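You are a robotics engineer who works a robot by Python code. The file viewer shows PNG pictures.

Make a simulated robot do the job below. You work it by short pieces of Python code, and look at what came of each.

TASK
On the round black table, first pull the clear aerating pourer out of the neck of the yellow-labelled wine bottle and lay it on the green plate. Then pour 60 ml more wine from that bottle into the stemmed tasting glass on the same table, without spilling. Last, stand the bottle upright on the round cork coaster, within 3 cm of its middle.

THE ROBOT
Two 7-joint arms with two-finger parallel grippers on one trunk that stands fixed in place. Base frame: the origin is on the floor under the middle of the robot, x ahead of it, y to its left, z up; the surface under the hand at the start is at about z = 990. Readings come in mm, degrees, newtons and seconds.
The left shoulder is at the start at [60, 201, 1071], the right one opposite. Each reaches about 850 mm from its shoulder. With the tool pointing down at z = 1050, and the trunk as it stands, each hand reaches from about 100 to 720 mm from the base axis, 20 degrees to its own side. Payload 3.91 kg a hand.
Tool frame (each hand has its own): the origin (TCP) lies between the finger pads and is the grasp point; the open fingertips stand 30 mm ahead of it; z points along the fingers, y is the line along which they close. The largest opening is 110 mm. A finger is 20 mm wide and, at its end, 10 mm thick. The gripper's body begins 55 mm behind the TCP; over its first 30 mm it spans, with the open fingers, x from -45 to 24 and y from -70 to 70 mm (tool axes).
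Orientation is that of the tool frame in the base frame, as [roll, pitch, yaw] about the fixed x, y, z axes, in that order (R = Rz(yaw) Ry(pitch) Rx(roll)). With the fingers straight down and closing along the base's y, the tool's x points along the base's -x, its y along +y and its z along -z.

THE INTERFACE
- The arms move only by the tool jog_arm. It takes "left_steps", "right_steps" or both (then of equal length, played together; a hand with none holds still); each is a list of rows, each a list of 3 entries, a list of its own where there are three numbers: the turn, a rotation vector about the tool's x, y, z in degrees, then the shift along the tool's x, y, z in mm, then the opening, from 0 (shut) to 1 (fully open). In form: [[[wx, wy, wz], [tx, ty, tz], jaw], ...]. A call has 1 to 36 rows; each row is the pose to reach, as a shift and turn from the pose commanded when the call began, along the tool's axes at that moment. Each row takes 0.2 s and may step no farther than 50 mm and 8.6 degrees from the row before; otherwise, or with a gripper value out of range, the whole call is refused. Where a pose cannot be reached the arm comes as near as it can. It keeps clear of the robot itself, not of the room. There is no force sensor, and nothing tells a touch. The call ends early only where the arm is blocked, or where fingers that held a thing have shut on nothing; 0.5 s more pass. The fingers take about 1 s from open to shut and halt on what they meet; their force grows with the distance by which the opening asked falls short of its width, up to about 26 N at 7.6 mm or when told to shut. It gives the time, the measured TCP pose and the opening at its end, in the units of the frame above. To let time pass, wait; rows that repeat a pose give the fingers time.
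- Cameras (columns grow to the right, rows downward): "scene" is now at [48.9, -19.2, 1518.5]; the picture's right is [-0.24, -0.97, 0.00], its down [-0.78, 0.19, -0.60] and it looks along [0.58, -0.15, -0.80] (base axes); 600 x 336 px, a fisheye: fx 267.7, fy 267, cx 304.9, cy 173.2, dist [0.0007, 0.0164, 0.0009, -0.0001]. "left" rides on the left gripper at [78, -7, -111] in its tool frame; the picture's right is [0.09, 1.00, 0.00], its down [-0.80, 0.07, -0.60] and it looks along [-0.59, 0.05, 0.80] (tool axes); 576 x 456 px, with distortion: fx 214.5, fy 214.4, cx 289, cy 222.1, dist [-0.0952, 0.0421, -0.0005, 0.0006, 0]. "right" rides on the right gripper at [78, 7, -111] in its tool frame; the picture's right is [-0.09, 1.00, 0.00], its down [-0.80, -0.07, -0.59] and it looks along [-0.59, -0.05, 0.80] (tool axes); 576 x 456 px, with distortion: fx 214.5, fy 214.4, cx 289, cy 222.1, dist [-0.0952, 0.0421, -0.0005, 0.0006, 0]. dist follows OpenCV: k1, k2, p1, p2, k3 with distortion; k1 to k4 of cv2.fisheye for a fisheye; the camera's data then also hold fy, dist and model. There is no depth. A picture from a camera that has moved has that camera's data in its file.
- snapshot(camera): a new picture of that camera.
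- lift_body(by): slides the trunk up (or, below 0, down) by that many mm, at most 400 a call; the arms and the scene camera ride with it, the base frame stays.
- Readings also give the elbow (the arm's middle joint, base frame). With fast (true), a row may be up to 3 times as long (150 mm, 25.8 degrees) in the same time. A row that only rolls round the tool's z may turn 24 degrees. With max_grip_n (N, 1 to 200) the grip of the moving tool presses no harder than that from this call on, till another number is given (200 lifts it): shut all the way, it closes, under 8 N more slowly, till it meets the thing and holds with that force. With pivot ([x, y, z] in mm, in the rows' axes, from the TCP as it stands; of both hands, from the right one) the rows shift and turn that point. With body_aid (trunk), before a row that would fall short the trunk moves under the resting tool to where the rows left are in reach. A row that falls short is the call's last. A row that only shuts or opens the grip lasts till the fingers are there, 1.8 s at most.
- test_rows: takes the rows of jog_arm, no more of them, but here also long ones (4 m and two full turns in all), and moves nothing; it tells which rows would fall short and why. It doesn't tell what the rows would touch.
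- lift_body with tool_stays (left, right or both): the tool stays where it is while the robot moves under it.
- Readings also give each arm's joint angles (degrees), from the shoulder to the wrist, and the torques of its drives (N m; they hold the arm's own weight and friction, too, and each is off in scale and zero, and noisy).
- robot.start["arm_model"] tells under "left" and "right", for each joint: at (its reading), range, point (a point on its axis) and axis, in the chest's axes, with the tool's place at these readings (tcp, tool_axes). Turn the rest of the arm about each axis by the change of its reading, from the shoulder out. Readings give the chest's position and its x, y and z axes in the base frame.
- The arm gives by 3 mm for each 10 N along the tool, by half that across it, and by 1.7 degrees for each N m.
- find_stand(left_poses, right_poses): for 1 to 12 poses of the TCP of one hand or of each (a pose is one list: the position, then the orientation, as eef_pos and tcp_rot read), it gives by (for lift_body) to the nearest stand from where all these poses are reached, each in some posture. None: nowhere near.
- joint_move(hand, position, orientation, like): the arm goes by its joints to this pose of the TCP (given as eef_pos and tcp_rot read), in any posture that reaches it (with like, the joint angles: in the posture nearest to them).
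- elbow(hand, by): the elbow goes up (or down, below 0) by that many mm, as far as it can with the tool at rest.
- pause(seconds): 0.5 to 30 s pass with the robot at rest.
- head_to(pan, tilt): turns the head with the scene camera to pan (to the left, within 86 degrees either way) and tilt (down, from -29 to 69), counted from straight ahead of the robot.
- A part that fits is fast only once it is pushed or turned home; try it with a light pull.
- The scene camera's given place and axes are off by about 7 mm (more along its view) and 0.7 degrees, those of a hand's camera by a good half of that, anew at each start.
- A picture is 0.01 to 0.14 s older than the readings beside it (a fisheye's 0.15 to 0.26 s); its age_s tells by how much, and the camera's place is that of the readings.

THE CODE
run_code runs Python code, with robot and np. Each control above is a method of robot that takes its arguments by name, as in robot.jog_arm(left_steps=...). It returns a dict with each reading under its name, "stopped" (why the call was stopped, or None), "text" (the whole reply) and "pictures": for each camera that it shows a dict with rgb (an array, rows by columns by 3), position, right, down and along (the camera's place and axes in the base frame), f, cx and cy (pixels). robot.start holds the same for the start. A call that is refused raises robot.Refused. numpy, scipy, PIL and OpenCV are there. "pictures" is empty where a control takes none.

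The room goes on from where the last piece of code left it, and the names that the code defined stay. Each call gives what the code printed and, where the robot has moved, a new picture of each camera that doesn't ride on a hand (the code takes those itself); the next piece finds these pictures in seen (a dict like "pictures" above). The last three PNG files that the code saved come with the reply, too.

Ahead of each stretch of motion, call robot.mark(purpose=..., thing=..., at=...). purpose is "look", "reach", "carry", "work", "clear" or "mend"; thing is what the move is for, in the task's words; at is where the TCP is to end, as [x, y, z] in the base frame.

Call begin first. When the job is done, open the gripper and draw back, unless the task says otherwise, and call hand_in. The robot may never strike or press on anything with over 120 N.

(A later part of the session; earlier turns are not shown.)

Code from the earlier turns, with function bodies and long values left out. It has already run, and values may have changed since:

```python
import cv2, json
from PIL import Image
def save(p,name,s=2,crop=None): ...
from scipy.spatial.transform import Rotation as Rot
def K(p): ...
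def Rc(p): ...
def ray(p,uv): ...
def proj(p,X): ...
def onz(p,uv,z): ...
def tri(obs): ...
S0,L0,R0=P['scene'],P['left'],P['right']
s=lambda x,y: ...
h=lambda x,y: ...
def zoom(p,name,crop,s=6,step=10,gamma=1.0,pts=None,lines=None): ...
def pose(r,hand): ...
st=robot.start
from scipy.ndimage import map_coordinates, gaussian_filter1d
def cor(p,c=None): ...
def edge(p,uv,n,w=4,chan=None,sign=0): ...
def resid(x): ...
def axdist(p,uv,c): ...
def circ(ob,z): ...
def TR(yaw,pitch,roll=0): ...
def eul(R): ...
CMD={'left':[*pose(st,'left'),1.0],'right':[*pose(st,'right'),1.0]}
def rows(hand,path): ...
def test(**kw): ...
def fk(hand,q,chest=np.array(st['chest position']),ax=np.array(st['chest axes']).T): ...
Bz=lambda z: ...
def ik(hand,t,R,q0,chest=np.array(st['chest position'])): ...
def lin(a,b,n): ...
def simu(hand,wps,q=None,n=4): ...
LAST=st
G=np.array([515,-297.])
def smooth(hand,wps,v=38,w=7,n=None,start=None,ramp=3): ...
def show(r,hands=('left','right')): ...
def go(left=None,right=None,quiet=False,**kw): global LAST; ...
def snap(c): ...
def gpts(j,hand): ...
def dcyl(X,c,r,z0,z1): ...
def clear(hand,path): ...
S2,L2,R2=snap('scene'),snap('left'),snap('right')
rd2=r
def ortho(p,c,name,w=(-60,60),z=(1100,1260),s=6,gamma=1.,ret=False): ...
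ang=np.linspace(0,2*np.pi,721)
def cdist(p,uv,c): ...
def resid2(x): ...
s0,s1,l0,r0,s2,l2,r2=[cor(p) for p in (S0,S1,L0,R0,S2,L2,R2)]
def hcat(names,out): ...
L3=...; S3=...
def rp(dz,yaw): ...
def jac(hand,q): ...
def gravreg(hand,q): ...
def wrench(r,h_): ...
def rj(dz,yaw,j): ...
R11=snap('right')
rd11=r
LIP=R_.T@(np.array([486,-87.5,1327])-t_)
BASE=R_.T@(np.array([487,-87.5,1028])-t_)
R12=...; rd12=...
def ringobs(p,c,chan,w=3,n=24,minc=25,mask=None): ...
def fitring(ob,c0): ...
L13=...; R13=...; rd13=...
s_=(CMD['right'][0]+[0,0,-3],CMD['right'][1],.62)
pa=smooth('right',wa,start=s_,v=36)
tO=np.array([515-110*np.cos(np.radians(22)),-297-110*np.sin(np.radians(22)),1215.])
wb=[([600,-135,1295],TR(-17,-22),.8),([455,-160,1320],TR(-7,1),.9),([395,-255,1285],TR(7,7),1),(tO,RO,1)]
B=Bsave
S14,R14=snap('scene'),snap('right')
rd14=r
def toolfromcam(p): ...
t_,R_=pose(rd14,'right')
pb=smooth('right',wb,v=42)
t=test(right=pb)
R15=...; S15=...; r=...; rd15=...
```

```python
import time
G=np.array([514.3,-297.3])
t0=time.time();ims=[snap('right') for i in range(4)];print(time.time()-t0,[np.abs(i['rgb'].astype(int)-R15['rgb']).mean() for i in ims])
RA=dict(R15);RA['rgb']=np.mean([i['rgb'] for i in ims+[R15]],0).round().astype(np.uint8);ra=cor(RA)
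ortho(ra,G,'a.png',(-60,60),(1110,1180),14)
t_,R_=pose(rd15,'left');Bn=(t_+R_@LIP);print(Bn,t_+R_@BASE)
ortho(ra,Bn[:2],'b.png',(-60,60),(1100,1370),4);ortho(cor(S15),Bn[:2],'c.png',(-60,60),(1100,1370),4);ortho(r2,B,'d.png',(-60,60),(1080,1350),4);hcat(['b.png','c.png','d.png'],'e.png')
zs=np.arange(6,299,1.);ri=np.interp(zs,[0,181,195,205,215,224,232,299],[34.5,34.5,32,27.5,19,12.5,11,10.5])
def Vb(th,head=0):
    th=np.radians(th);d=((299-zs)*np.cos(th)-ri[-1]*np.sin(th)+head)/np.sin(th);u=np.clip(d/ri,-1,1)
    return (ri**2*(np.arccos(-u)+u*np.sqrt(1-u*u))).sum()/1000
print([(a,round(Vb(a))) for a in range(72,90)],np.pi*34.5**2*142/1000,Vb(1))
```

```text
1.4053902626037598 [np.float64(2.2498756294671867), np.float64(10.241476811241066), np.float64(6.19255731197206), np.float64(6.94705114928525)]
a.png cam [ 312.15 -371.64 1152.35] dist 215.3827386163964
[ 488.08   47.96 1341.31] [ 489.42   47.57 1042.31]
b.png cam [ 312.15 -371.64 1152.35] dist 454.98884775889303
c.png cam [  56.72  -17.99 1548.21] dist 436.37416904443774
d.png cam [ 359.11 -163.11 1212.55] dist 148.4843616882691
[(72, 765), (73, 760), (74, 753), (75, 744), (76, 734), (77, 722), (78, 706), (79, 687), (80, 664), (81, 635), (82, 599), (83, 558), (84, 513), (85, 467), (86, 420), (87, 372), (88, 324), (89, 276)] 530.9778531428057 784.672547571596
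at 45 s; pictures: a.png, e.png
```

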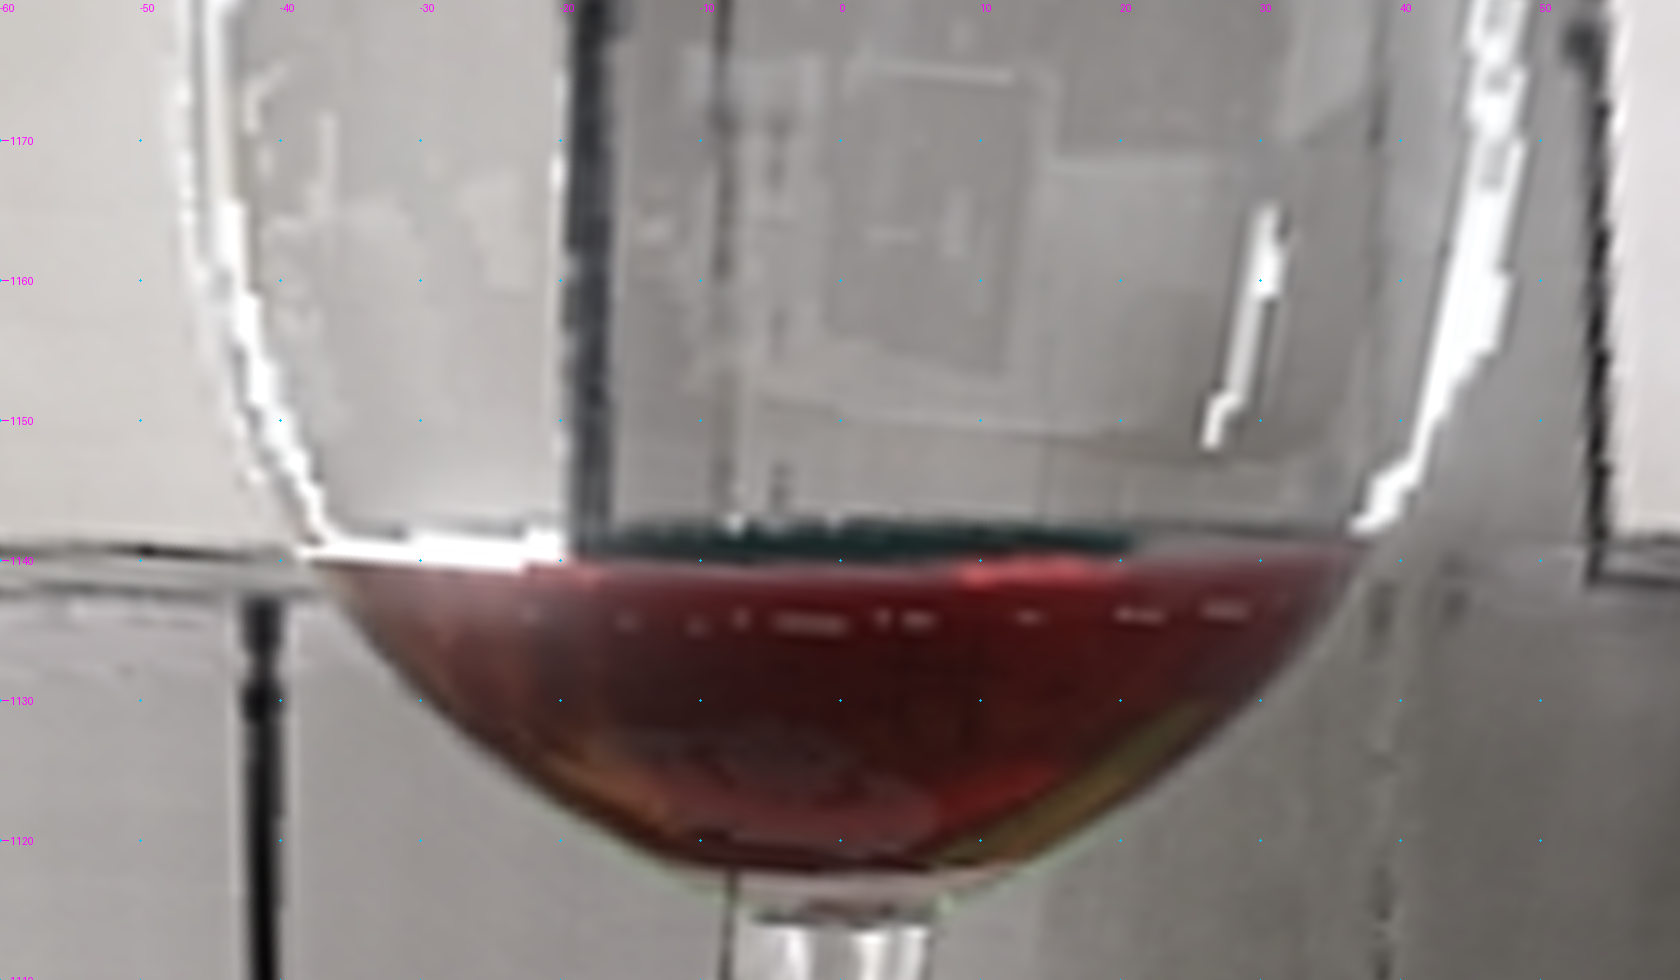

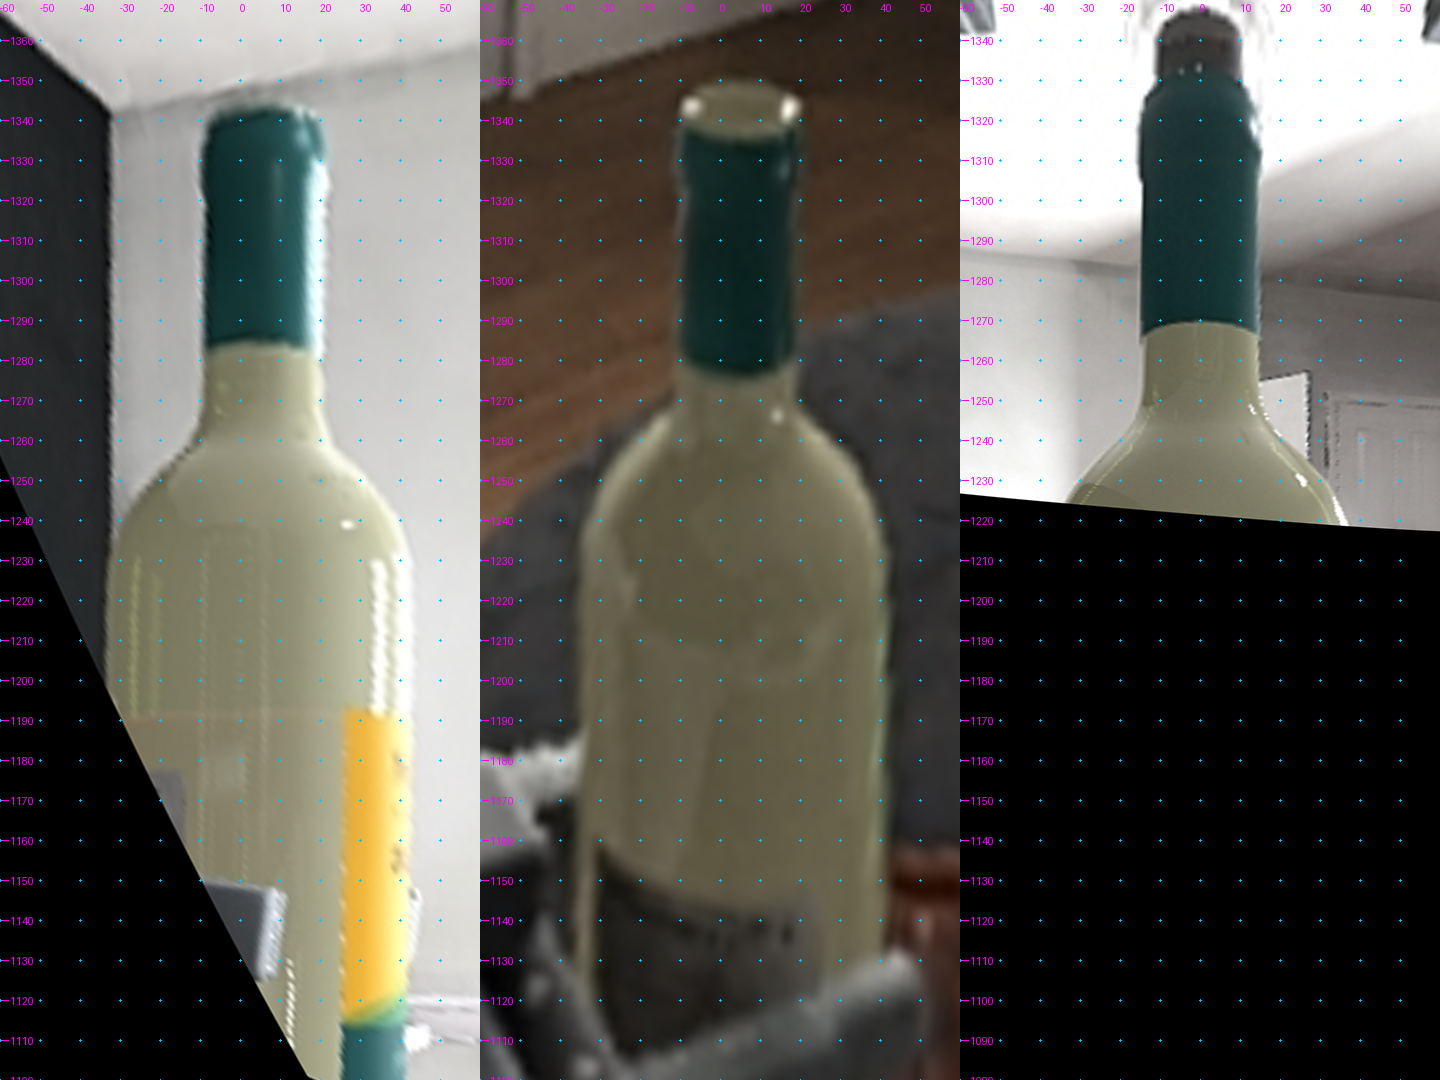

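```python
def RP(tilt,yaw):
    ax=np.array([np.cos(np.radians(yaw)),np.sin(np.radians(yaw)),0]);return Rot.from_rotvec(ax*tilt,degrees=True).as_matrix()@TR(yaw,-8)
YAW=-33;U=np.array([-np.sin(np.radians(YAW)),np.cos(np.radians(YAW)),0]);OFF=np.zeros(3)
def pour(tilt,back=None,z=None):
    back=np.interp(tilt,[60,75,84],[14,9,8]) if back is None else back
    z=np.interp(tilt,[60,70,75,84,88],[1302,1290,1286,1281,1280]) if z is None else z
    R=RP(tilt,YAW);return (np.array([*G,z])+U*back+OFF-R@LIP,R,0)
AX=(LIP-BASE)/np.linalg.norm(LIP-BASE);e1=np.cross(AX,[0,1,0]);e1/=np.linalg.norm(e1);e2=np.cross(AX,e1)
BP=np.array([BASE+AX*z+np.interp(z,[0,188,203,222,230,299],[38,38,33,16,15,15.5])*(np.cos(a)*e1+np.sin(a)*e2) for z in np.linspace(0,299,100) for a in np.arange(16)*np.pi/8])
def bclear(path):
    tr_,Rr_=pose(LAST,'right');Xr=tr_+gpts(1,'right')@Rr_.T
    for t,R,j in path:
        X=t+BP@R.T;Xg=t+gpts(.67,'left')@R.T;XX=np.vstack([X,Xg])
        print('tcp',t,'lip',t+R@LIP,'tilt %.1f'%np.degrees(np.arccos((R@AX)[2])),'glass %.0f'%min(dcyl(XX,G,36,1000,1251.5),dcyl(XX,G,47,1000,1235)),'low %.0f'%XX[:,2].min(),'rh %.0f'%np.linalg.norm(XX[::5,None]-Xr,axis=2).min())
pl=smooth('left',[([552,-15,1180],RP(14,-43),0),([606,-92,1213],RP(45,-35),0),pour(68,24,1299),pour(75)],v=26,w=6,ramp=4)
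bclear(pl+[pour(84),pour(88)]);t=test(left=pl+[pour(84),pour(89)]);simu('left',[pl[8],pl[-1],pour(88)],n=6)
```

```text
tcp [ 490.38   50.28 1146.02] lip [ 490.75   46.44 1341.92] tilt 0.7 glass 247 low 1042 rh 269
tcp [ 496.94   43.83 1149.56] lip [ 494.62   37.75 1345.38] tilt 1.7 glass 239 low 1045 rh 264
tcp [ 507.54   33.3  1155.28] lip [ 500.57   23.11 1350.83] tilt 3.5 glass 227 low 1050 rh 256
tcp [ 522.06   18.52 1163.18] lip [ 508.09    1.58 1357.88] tilt 6.4 glass 211 low 1057 rh 247
tcp [ 537.78    1.68 1171.88] lip [ 515.45  -24.58 1364.75] tilt 10.1 glass 194 low 1064 rh 238
tcp [ 552.73  -15.92 1180.43] lip [ 521.68  -54.11 1370.08] tilt 14.5 glass 178 low 1071 rh 225
tcp [ 566.23  -33.43 1188.34] lip [ 525.71  -86.15 1372.64] tilt 19.8 glass 161 low 1078 rh 206
tcp [ 577.31  -48.67 1194.89] lip [ 527.54 -115.97 1372.04] tilt 25.2 glass 142 low 1085 rh 192
tcp [ 586.73  -62.25 1200.56] lip [ 528.29 -143.81 1368.86] tilt 30.7 glass 125 low 1092 rh 181
tcp [ 594.93  -74.57 1205.65] lip [ 528.56 -169.85 1363.47] tilt 36.3 glass 110 low 1100 rh 173
tcp [ 602.12  -85.77 1210.33] lip [ 528.69 -194.12 1356.13] tilt 41.9 glass 96 low 1108 rh 167
tcp [ 608.47  -95.83 1214.57] lip [ 528.92 -216.44 1346.92] tilt 47.5 glass 84 low 1117 rh 158
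tcp [ 614.55 -104.47 1217.63] lip [ 529.56 -236.21 1335.14] tilt 53.1 glass 67 low 1125 rh 146
tcp [ 619.68 -111.99 1220.31] lip [ 529.87 -253.51 1321.78] tilt 58.8 glass 50 low 1134 rh 134
tcp [ 623.05 -118.69 1223.54] lip [ 529.05 -268.46 1307.94] tilt 64.5 glass 34 low 1145 rh 124
tcp [ 623.69 -123.86 1227.53] lip [ 526.62 -279.34 1296.75] tilt 69.3 glass 22 low 1155 rh 115
tcp [ 621.88 -127.   1232.18] lip [ 522.78 -285.69 1290.38] tilt 72.7 glass 15 low 1159 rh 109
tcp [ 620.23 -128.65 1235.31] lip [ 520.01 -288.89 1286.98] tilt 74.7 glass 12 low 1162 rh 105
tcp [ 619.72 -129.11 1236.2 ] lip [ 519.2  -289.75 1286.  ] tilt 75.2 glass 11 low 1162 rh 104
tcp [ 622.14 -125.37 1261.46] lip [ 518.66 -290.59 1281.  ] tilt 84.2 glass 11 low 1188 rh 101
tcp [ 622.63 -124.62 1274.1 ] lip [ 518.66 -290.59 1280.  ] tilt 88.2 glass 12 low 1202 rh 101
every row is in reach
[-46.  32. -24. 100. -20. -24. -20.] err 0.0 elbow [ 183.  180. 1386.] wrist [ 418.   51. 1226.]
[-70.  53. -54.  85.  -6. -21. -48.] err 0.0 elbow [ 152.   35. 1352.] wrist [ 434.  -42. 1244.]
[-71.  52. -58.  82. -12. -18. -53.] err 0.0 elbow [ 145.   38. 1355.] wrist [ 437.  -38. 1275.]
at 45 s; pictures: scene
```

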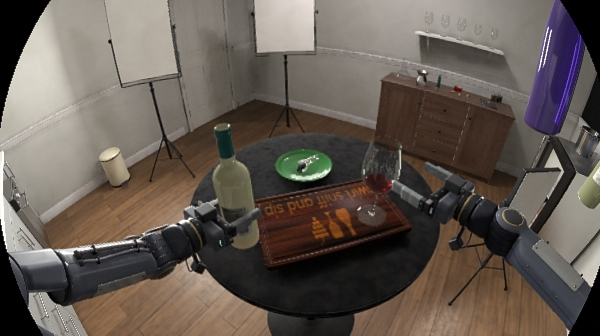

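```python
pl=smooth('left',[([552,-15,1180],RP(14,-43),0),([606,-92,1213],RP(45,-35),0),pour(71,14,1296)],v=26,w=6,ramp=4)
robot.mark(purpose='carry',thing='wine bottle',at=pl[-1][0].tolist())
r=go(left=pl);print(wrench(r,'left'))
S16,L16,R16=snap('scene'),snap('left'),snap('right'); rd16=r
t_,R_=pose(r,'left');print(t_+R_@LIP)
ring=lambda c,rad:np.c_[c[0]+rad*np.cos(ang[::20]),c[1]+rad*np.sin(ang[::20]),np.full(37,c[2])]
lipring=lambda t_,R_:t_+np.array([LIP+14*(np.cos(a)*e1+np.sin(a)*e2) for a in ang[::30]])@R_.T
X=np.vstack([ring([*G,1251],35),lipring(t_,R_)])
zoom(S16,'a.png',(320,100,420,200),9,10,gamma=.8,pts=proj(cor(S16),X));zoom(R16,'b.png',(240,160,360,280),8,10,pts=proj(cor(R16),X));hcat(['a.png','b.png'],'e.png');save(R16,'r.png');save(L16,'l.png',1.5)
```

```text
t 49.2 stopped None
left [ 618.4 -129.5 1234.9] [92.7 19.1 65.3] w 71.7 dcmd [-1.9  -1.29  1.79] [-0.28  0.08 -0.14] 
  q [-68.6  50.1 -51.1  86.1  -3.7 -20.4 -48.7] tq [ -5.17 -19.64  -3.59  -8.43   0.34  -2.74  -0.05] elb [ 153.8   49.2 1356.5]
[-3.06  3.34  5.53 -0.34 -0.77 -0.38]
[ 519.74 -286.29 1298.71]
at 49 s; pictures: scene, e.png, r.png, l.png
```

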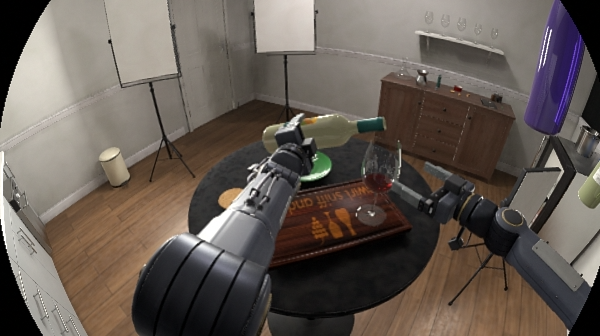

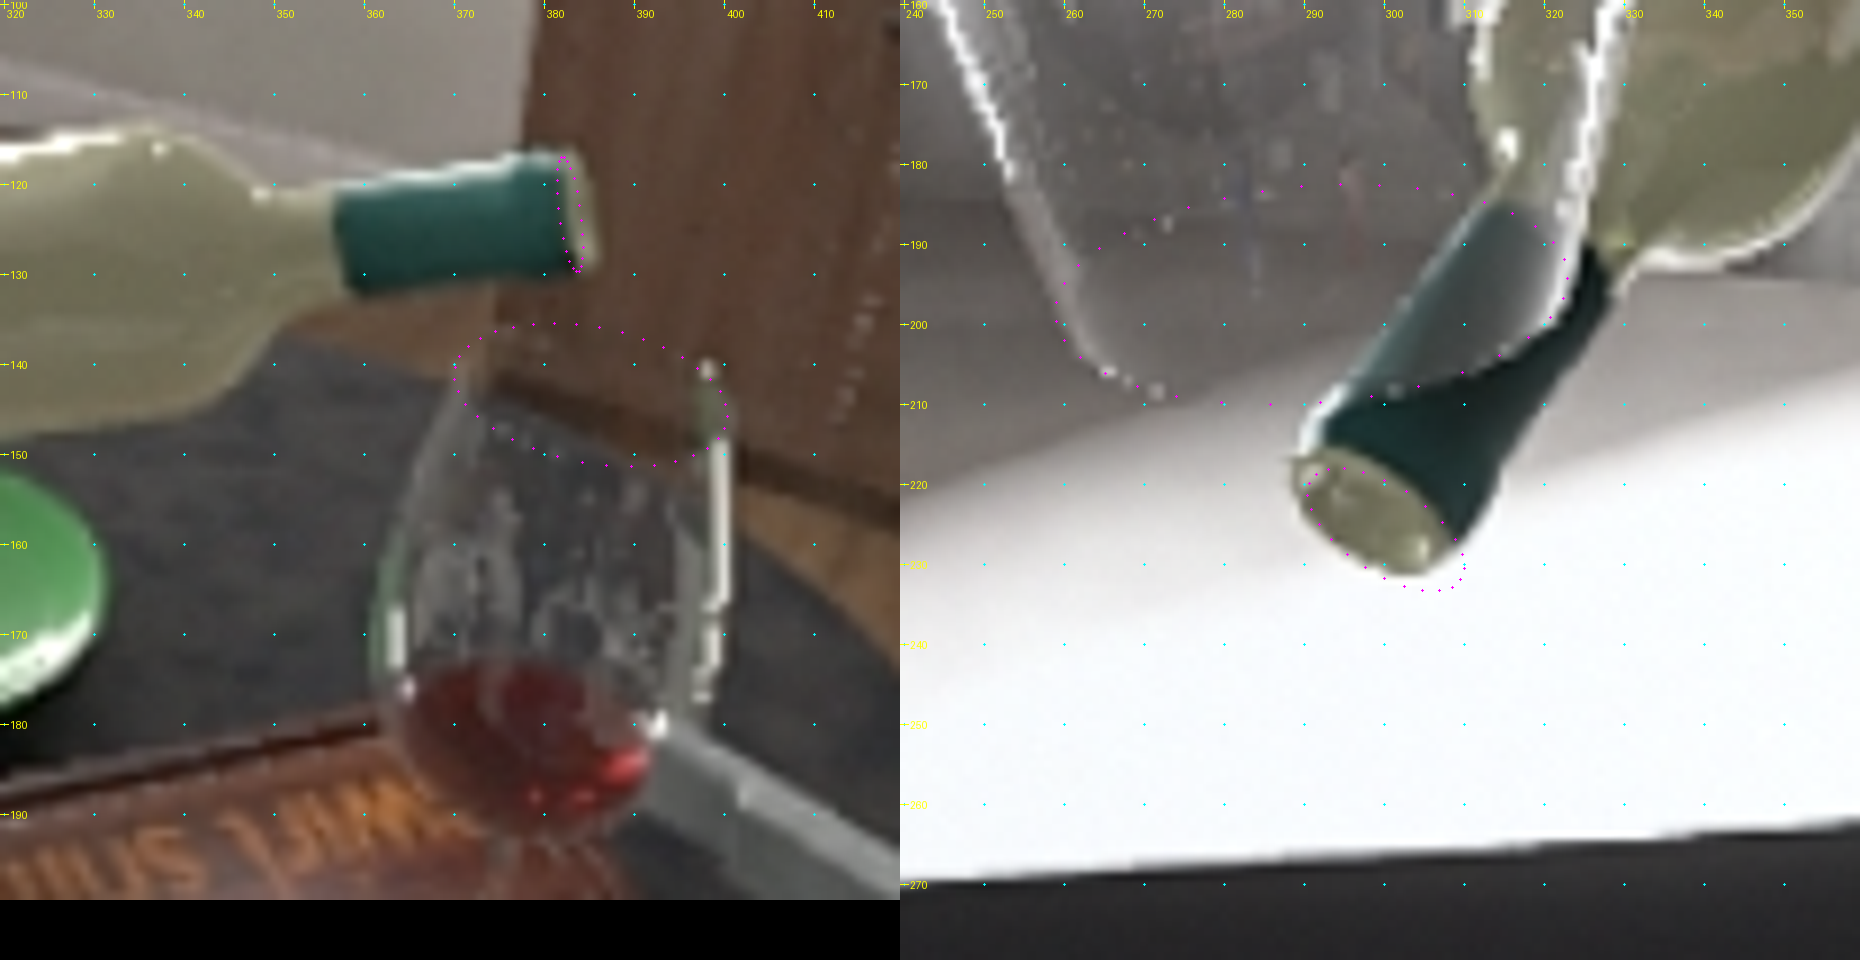

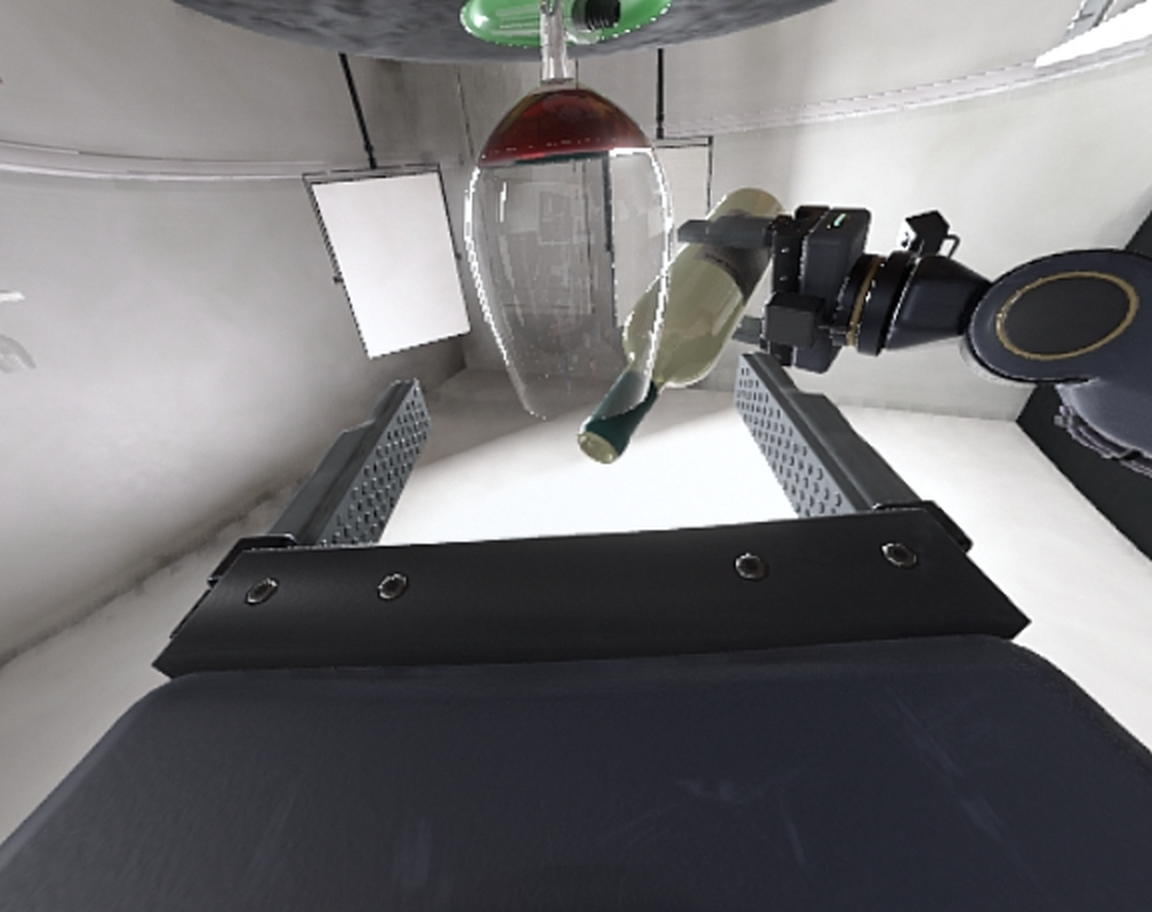

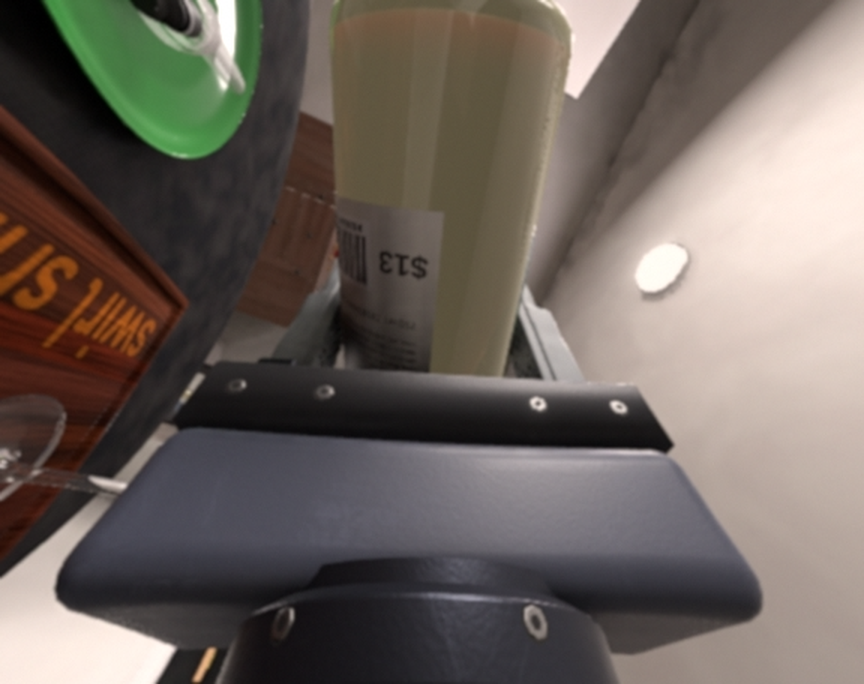

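```python
OFF=U*2.5+[0,0,-1]
camp=ra['position'];dv=np.array([*(G-camp[:2]),0]);D=np.linalg.norm(dv);dv/=D;rt=np.array([dv[1],-dv[0],0])
RZ=[1118,1130,1141.4,1146,1150,1155,1160,1170,1185];RI=[12,29,36.7,39.2,40.9,42.6,43.6,44.5,44.5]
zz=np.arange(1130,1175,.1);rr=np.interp(zz,RZ,RI);cumV=np.cumsum(np.pi*rr**2*.1)/1000
phi=np.radians(np.linspace(-22,40,41))
Xf=np.array([*G,0])+rr[:,None,None]*(-np.cos(phi)[None,:,None]*dv+np.sin(phi)[None,:,None]*rt)+zz[:,None,None]*np.array([0,0,1])
MF=proj(ra,Xf.reshape(-1,3)).reshape(len(zz),-1,2).astype(np.float32)
A_,Z_=np.meshgrid(np.arange(-20,38,.7),np.arange(1185,1232,1.));MS=proj(ra,(np.array([*G,0])+A_[...,None]*rt+Z_[...,None]*np.array([0,0,1])).reshape(-1,3)).reshape(*A_.shape,2).astype(np.float32)
def level(p,full=False):
    im=p['rgb'].astype(np.float32);ch=im[...,0]-.5*(im[...,1]+im[...,2])
    c=np.median(cv2.remap(ch,MF[...,0],MF[...,1],cv2.INTER_LINEAR),axis=1)
    idx=np.where(c>22)[0]
    if len(idx)==0: return None,None
    i=idx[-1];pk=c[max(0,i-25):i+1].max();idx=np.where(c>pk/2)[0];z=zz[idx[-1]]
    s=np.median(cv2.remap(ch,MS[...,0],MS[...,1],cv2.INTER_LINEAR).max(1))
    return (z,s,c) if full else (z,s)
t0=time.time()
print([np.round(level(p),2) for p in ims+[R15,R16,RA]],time.time()-t0)
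print(level(R16,True)[2][::5])
Z0=np.mean([level(p)[0] for p in ims+[R15,R16]]);vol=lambda z:np.interp(z,zz,cumV)-np.interp(Z0,zz,cumV)
print(Z0,[(z,round(vol(z),1)) for z in(1145,1150,1152,1153,1154,1155)])
a=robot.test_rows(left_steps=rows('left',[pour(76),pour(80),pour(88)]));print(a['text'])
```

```text
[array([1141.6,    6. ]), array([1141.6 ,    5.82]), array([1141.6 ,    5.97]), array([1141.6 ,    5.91]), array([1141.6 ,    6.22]), array([1141.6 ,    5.98]), array([1141.6 ,    5.82])] 0.0070760250091552734
[27.52 27.39 27.92 27.38 27.66 27.77 28.   28.24 28.12 27.98 28.34 29.56
 31.67 34.   36.06 36.81 38.14 40.29 43.65 46.26 46.36 43.61 36.62 25.71
 16.76  1.38 -5.87 -7.31 -4.43  0.1   3.23  4.08  4.47  4.5   4.71  5.07
  5.33  5.66  5.61  5.34  4.96  4.5   4.36  4.12  3.95  3.94  3.9   4.15
  3.93  3.73  3.94  3.94  3.71  3.51  3.59  3.7   3.51  3.33  3.39  3.38
  3.34  3.36  3.44  3.49  3.39  3.5   3.41  3.41  3.42  3.23  3.11  3.34
  3.5   3.73  3.91  4.03  3.86  3.77  3.53  3.51  3.25  3.44  3.49  3.61
  3.64  3.72  3.96  3.78  3.62  3.74]
1141.5999999999894 [(1145, np.float64(15.2)), (1150, np.float64(40.2)), (1152, np.float64(50.9)), (1153, np.float64(56.4)), (1154, np.float64(61.9)), (1155, np.float64(67.6))]
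every row is in reach
at 49 s; pictures: scene
```

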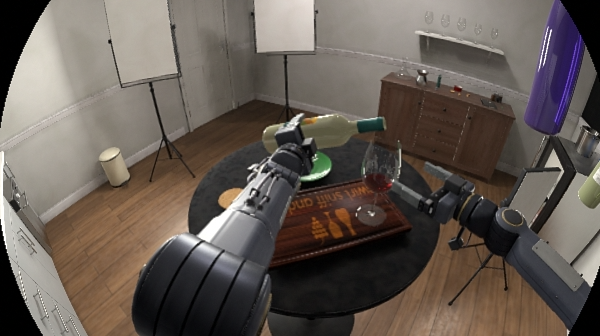

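```python
def level(p,full=False):
    im=p['rgb'].astype(np.float32);ch=im[...,0]-.5*(im[...,1]+im[...,2])
    c=np.median(cv2.remap(ch,MF[...,0],MF[...,1],cv2.INTER_LINEAR),axis=1)
    i=np.where(c>15)[0][-1];pk=c[max(0,i-25):i+1].max();z=zz[np.where(c>max(pk/2,11))[0][-1]]
    s=np.median(cv2.remap(ch,MS[...,0],MS[...,1],cv2.INTER_LINEAR).max(1))
    return (z,s,c) if full else (z,s)
assert abs(level(R16)[0]-Z0)<.15
LOG=[];FR=[]
def pourloop(th,target=60,maxit=45):
    hist=[];flow=False
    try:
        for it in range(maxit):
            p=snap('right');z,s=level(p);V=vol(z);t=LAST['time_s'];hist.append((t,V))
            rate=0 if len(hist)<2 else max(0,(V-hist[-2][1])/max(t-hist[-2][0],.2));dt=.6 if len(hist)<2 else t-hist[-2][0]
            LOG.append((t,th,z,V,rate,s));FR.append(p)
            if V+rate*(.55+dt/2)>=target: break
            was=flow;flow=flow or V-hist[0][1]>1 or s>16
            want=np.clip((target-V)/2.5,3,10)
            if not flow: d=.6
            elif not was: d=.3 if rate<3 else 0
            elif rate<.65*want: d=.3
            elif rate>2.5*want: d=-.6
            elif rate>1.6*want: d=-.3
            else: d=0
            if th+d>90: break
            th+=d
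            r=go(left=[pour(th)],quiet=True)
            if r['stopped']: break
    finally:
        go(left=[pour(th-4),pour(th-8),pour(th-10.5)])
robot.mark(purpose='work',thing='wine bottle, pouring into the stemmed tasting glass',at=pour(85)[0].tolist())
r=go(left=[pour(72,11,1295),pour(74,10,1292),pour(76,9,1288),pour(77.7,8.7,1285.5),pour(79),pour(79.8),pour(80.3)],quiet=True)
pourloop(80.3)
print(np.array(LOG))
R17=snap('right');S17=snap('scene');print(level(R17),vol(level(R17)[0]))
sel=FR[-10:]+[R17]
W=np.hstack([cv2.resize(np.ascontiguousarray(p['rgb'][30:250,220:350][::-1,::-1]),None,fx=2.4,fy=2.4) for p in sel[::-1][::2][::-1]]);Image.fromarray(W).save('f.png')
ortho(cor(R17),G,'a.png',(-60,60),(1110,1180),14);zoom(S17,'s.png',(260,90,440,260),6,20,gamma=.8)
```

```text
t 62.8 stopped None
left [ 619.9 -127.6 1238.5] [91.9 13.9 65.1] w 71.7 dcmd [-1.61 -1.26  0.26] [-0.15 -0.01 -0.12] 
  q [-69.6  50.9 -53.4  85.9  -4.9 -20.6 -51.1] tq [ -5.75 -18.8   -4.11  -8.73   0.47  -2.43  -0.1 ] elb [ 148.5   45.  1355.2]
[[  51.1    80.3  1141.7     0.43    0.      6.32]
 [  51.7    80.9  1141.6     0.      0.      5.99]
 [  52.2    81.5  1141.6     0.      0.      6.  ]
 [  52.7    82.1  1141.6     0.      0.      6.  ]
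 [  53.5    82.7  1141.7     0.43    0.53    5.98]
 [  54.2    83.3  1141.6     0.      0.      6.  ]
 [  55.     83.9  1141.6     0.      0.      5.83]
 [  55.5    84.5  1141.6     0.      0.      7.14]
 [  56.2    85.1  1142.6     4.33    6.18   18.82]
 [  56.5    85.1  1143.2     6.98    8.86   29.38]
 [  56.8    85.1  1143.6     8.78    5.99   17.7 ]
 [  57.6    85.4  1144.2    11.51    3.42   28.11]
 [  58.3    85.7  1145.9    19.52   11.43   36.01]
 [  58.6    85.7  1146.7    23.41   12.97   34.62]
 [  58.9    85.7  1146.7    23.41    0.     21.41]
 [  59.5    86.   1147.4    26.87    5.77   22.89]
 [  60.2    86.3  1148.8    33.95   10.11   36.75]
 [  60.5    86.3  1149.1    35.49    5.15   45.84]
 [  61.2    86.6  1150.4    42.29    9.72   39.15]
 [  61.7    86.6  1151.7    49.25   13.91   52.53]]
(np.float64(1152.8999999999792), np.float32(5.90625)) 55.804562938048555
a.png cam [ 311.95 -371.74 1152.36] dist 215.6085848038927
at 63 s; pictures: scene, f.png, a.png, s.png
```

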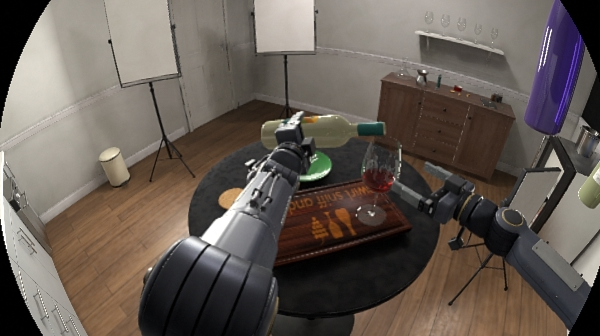

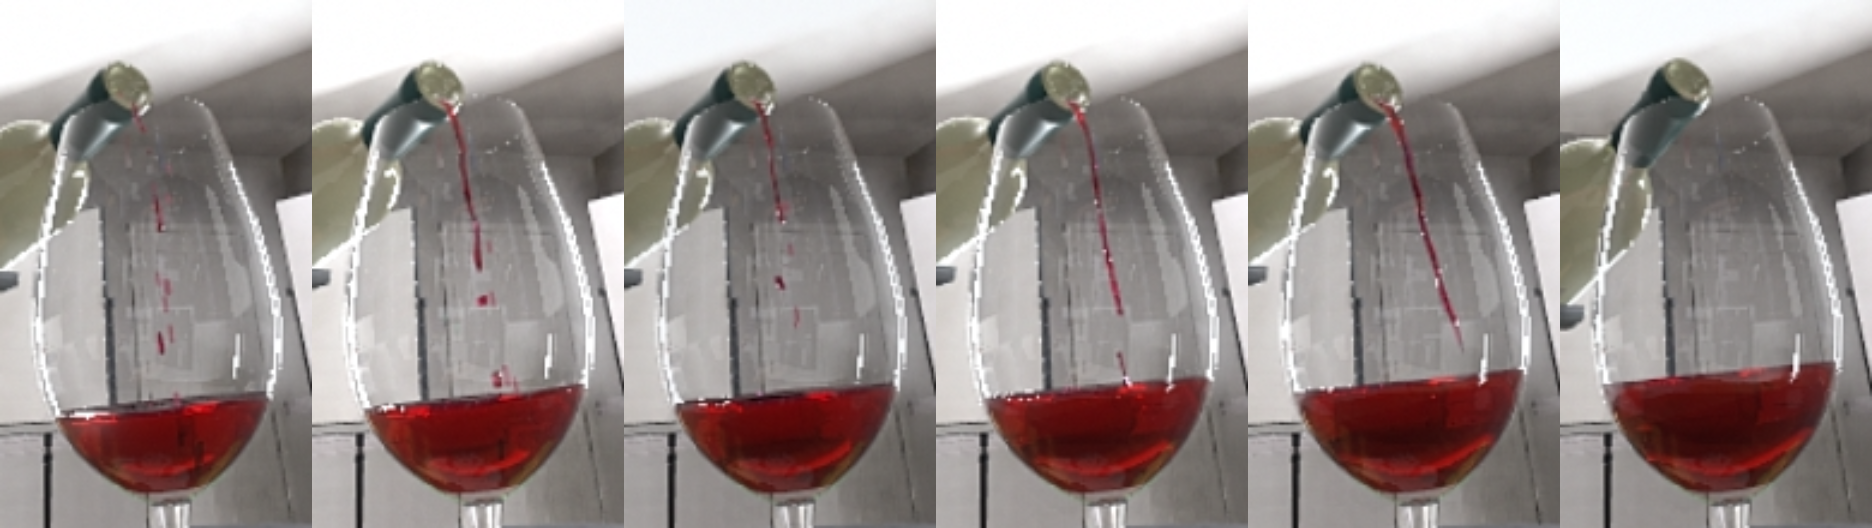

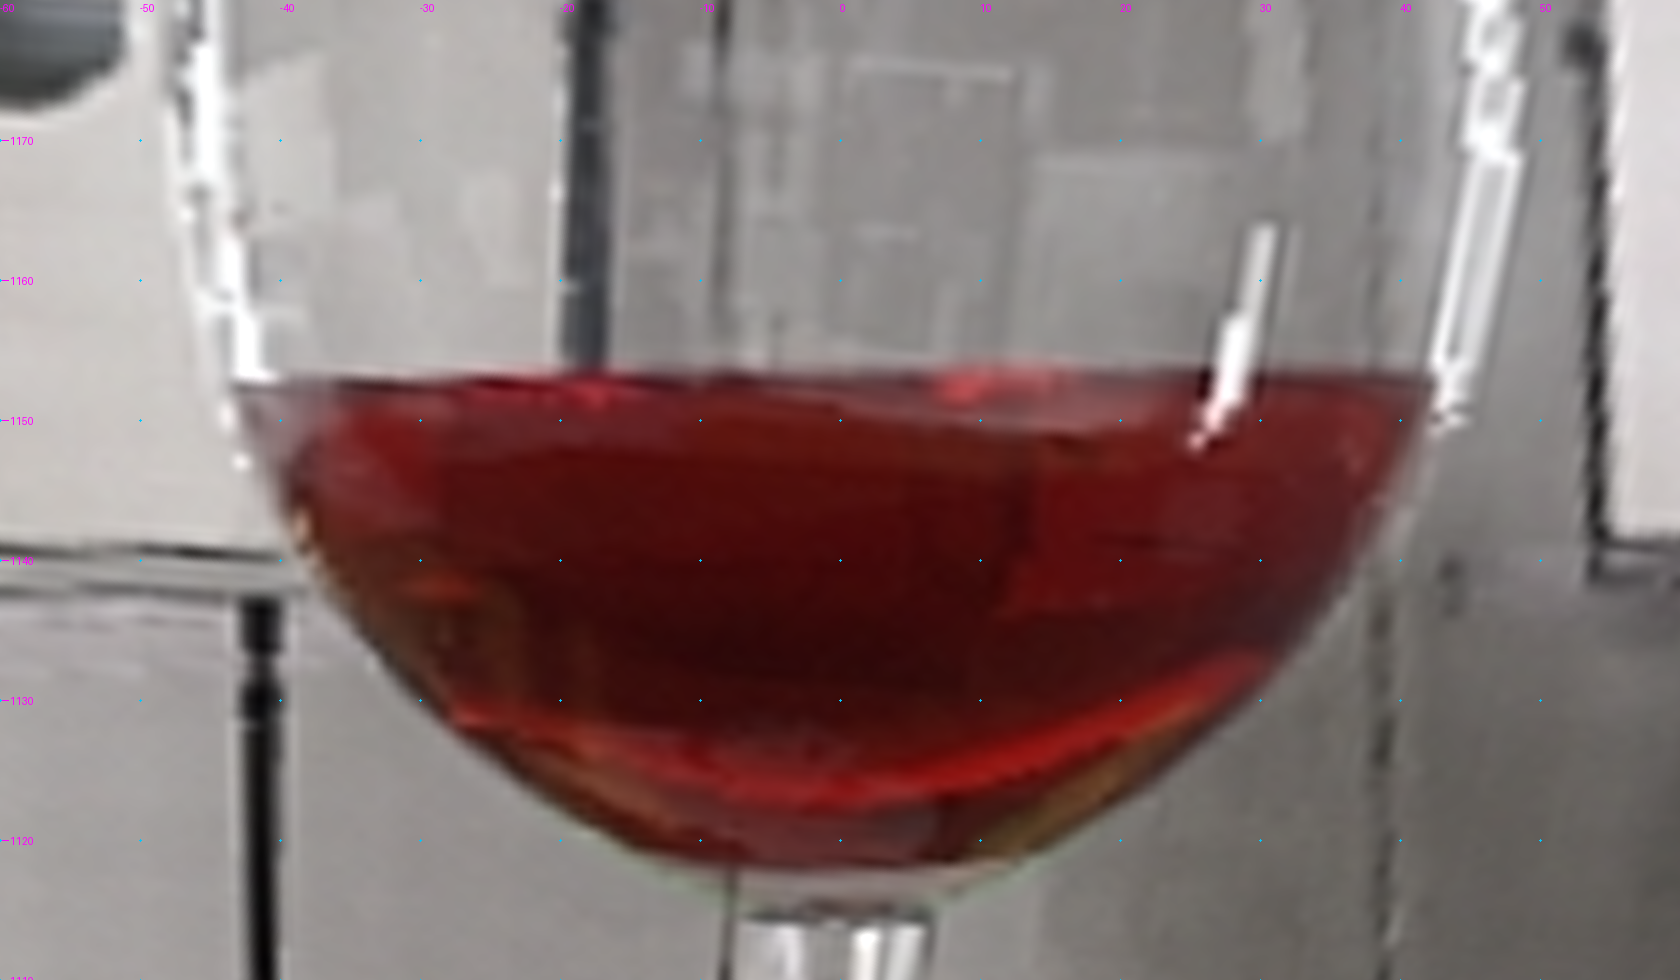

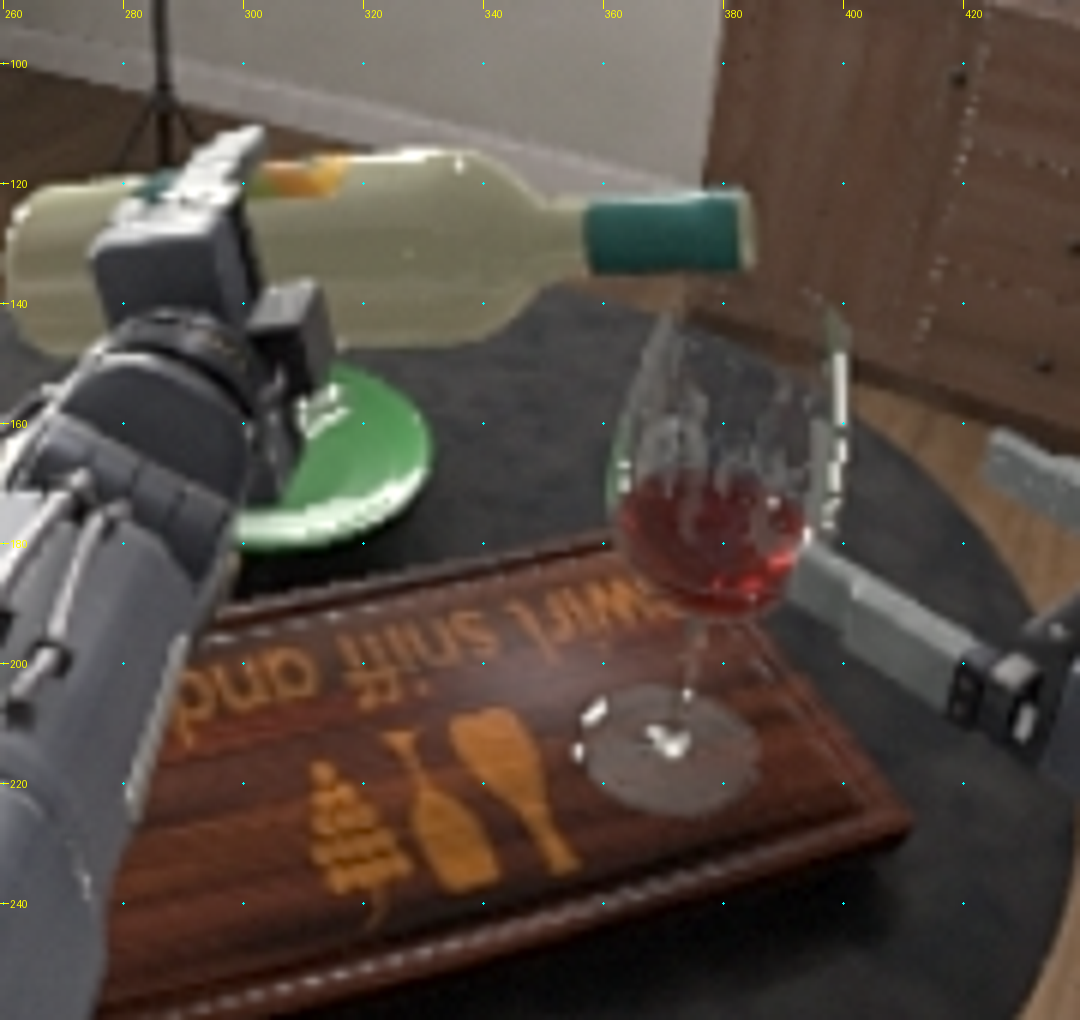

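```python
ims2=[snap('right') for i in range(5)];print([round(level(p)[0],2) for p in ims2])
RB=dict(R15);RB['rgb']=np.mean([i['rgb'] for i in ims2],0).round().astype(np.uint8);rb=cor(RB)
print('shift',cv2.phaseCorrelate(RA['rgb'][20:200,120:230].mean(2),RB['rgb'][20:200,120:230].mean(2)))
imA,a_,b_=ortho(ra,G,'',(-55,55),(1112,1165),10,ret=True);imB,_,_=ortho(rb,G,'',(-55,55),(1112,1165),10,ret=True)
Y=lambda im:im.astype(float)@[.3,.59,.11]
def cross(v,x,lo,hi):
    m=(x>=lo)&(x<=hi);d=np.abs(gaussian_filter1d(v,4,order=1))*m;return x[np.argmax(d)]
print('top after',[round(cross(Y(imB)[:,np.abs(a_-c)<2].mean(1),b_,1151,1157),1) for c in range(-36,40,6)])
print('back before',[round(cross(Y(imA)[:,np.abs(a_-c)<2].mean(1),b_,1141.5,1146),1) for c in range(-14,20,4)])
print('front before',[round(cross(imA[:,np.abs(a_-c)<2,0].mean(1),b_,1138,1141.3),1) for c in range(-14,20,4)])
for z in range(1120,1153,2):
    v=Y(imB)[np.abs(b_-z)<.4].mean(0);e=np.interp(z,RZ,RI);l_,r_=cross(v,a_,-e-4,-e+3),cross(v,a_,e-3,e+4);w_=(r_-l_)/2;print(z,round(l_,1),round(r_,1),round(w_*D/np.hypot(D,w_),1))
ortho(ra,G,'a.png',(-50,50),(1110,1160),16);ortho(rb,G,'b.png',(-50,50),(1110,1160),16)
```

```text
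[np.float64(1152.8), np.float64(1152.8), np.float64(1152.8), np.float64(1152.8), np.float64(1152.8)]
shift ((0.13614277983700163, -0.10034193676801806), 0.9708847974359551)
top after [np.float64(1153.0), np.float64(1152.9), np.float64(1153.0), np.float64(1153.3), np.float64(1153.0), np.float64(1153.2), np.float64(1153.1), np.float64(1153.3), np.float64(1153.4), np.float64(1153.4), np.float64(1153.6), np.float64(1153.3), np.float64(1153.4)]
back before [np.float64(1142.5), np.float64(1142.4), np.float64(1142.1), np.float64(1142.5), np.float64(1143.0), np.float64(1142.7), np.float64(1142.7), np.float64(1142.5), np.float64(1142.1)]
front before [np.float64(1140.1), np.float64(1139.9), np.float64(1139.7), np.float64(1139.9), np.float64(1139.8), np.float64(1140.0), np.float64(1140.0), np.float64(1140.3), np.float64(1140.3)]
1120 -16.2 16.1 16.1
1122 -19.9 19.4 19.6
1124 -23.1 22.6 22.7
1126 -25.4 24.7 24.9
1128 -28.3 27.3 27.6
1130 -30.4 29.5 29.7
1132 -32.5 31.1 31.5
1134 -33.8 33.2 33.1
1136 -35.4 34.9 34.7
1138 -36.4 36.3 35.8
1140 -37.0 36.4 36.2
1142 -37.9 38.5 37.6
1144 -40.0 38.1 38.4
1146 -40.4 39.3 39.2
1148 -42.3 40.8 40.8
1150 -42.8 41.3 41.3
1152 -43.5 42.5 42.2
a.png cam [ 312.15 -371.64 1152.35] dist 215.3827386163964
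b.png cam [ 312.15 -371.64 1152.35] dist 215.3827386163964
at 64 s; pictures: a.png, b.png
```

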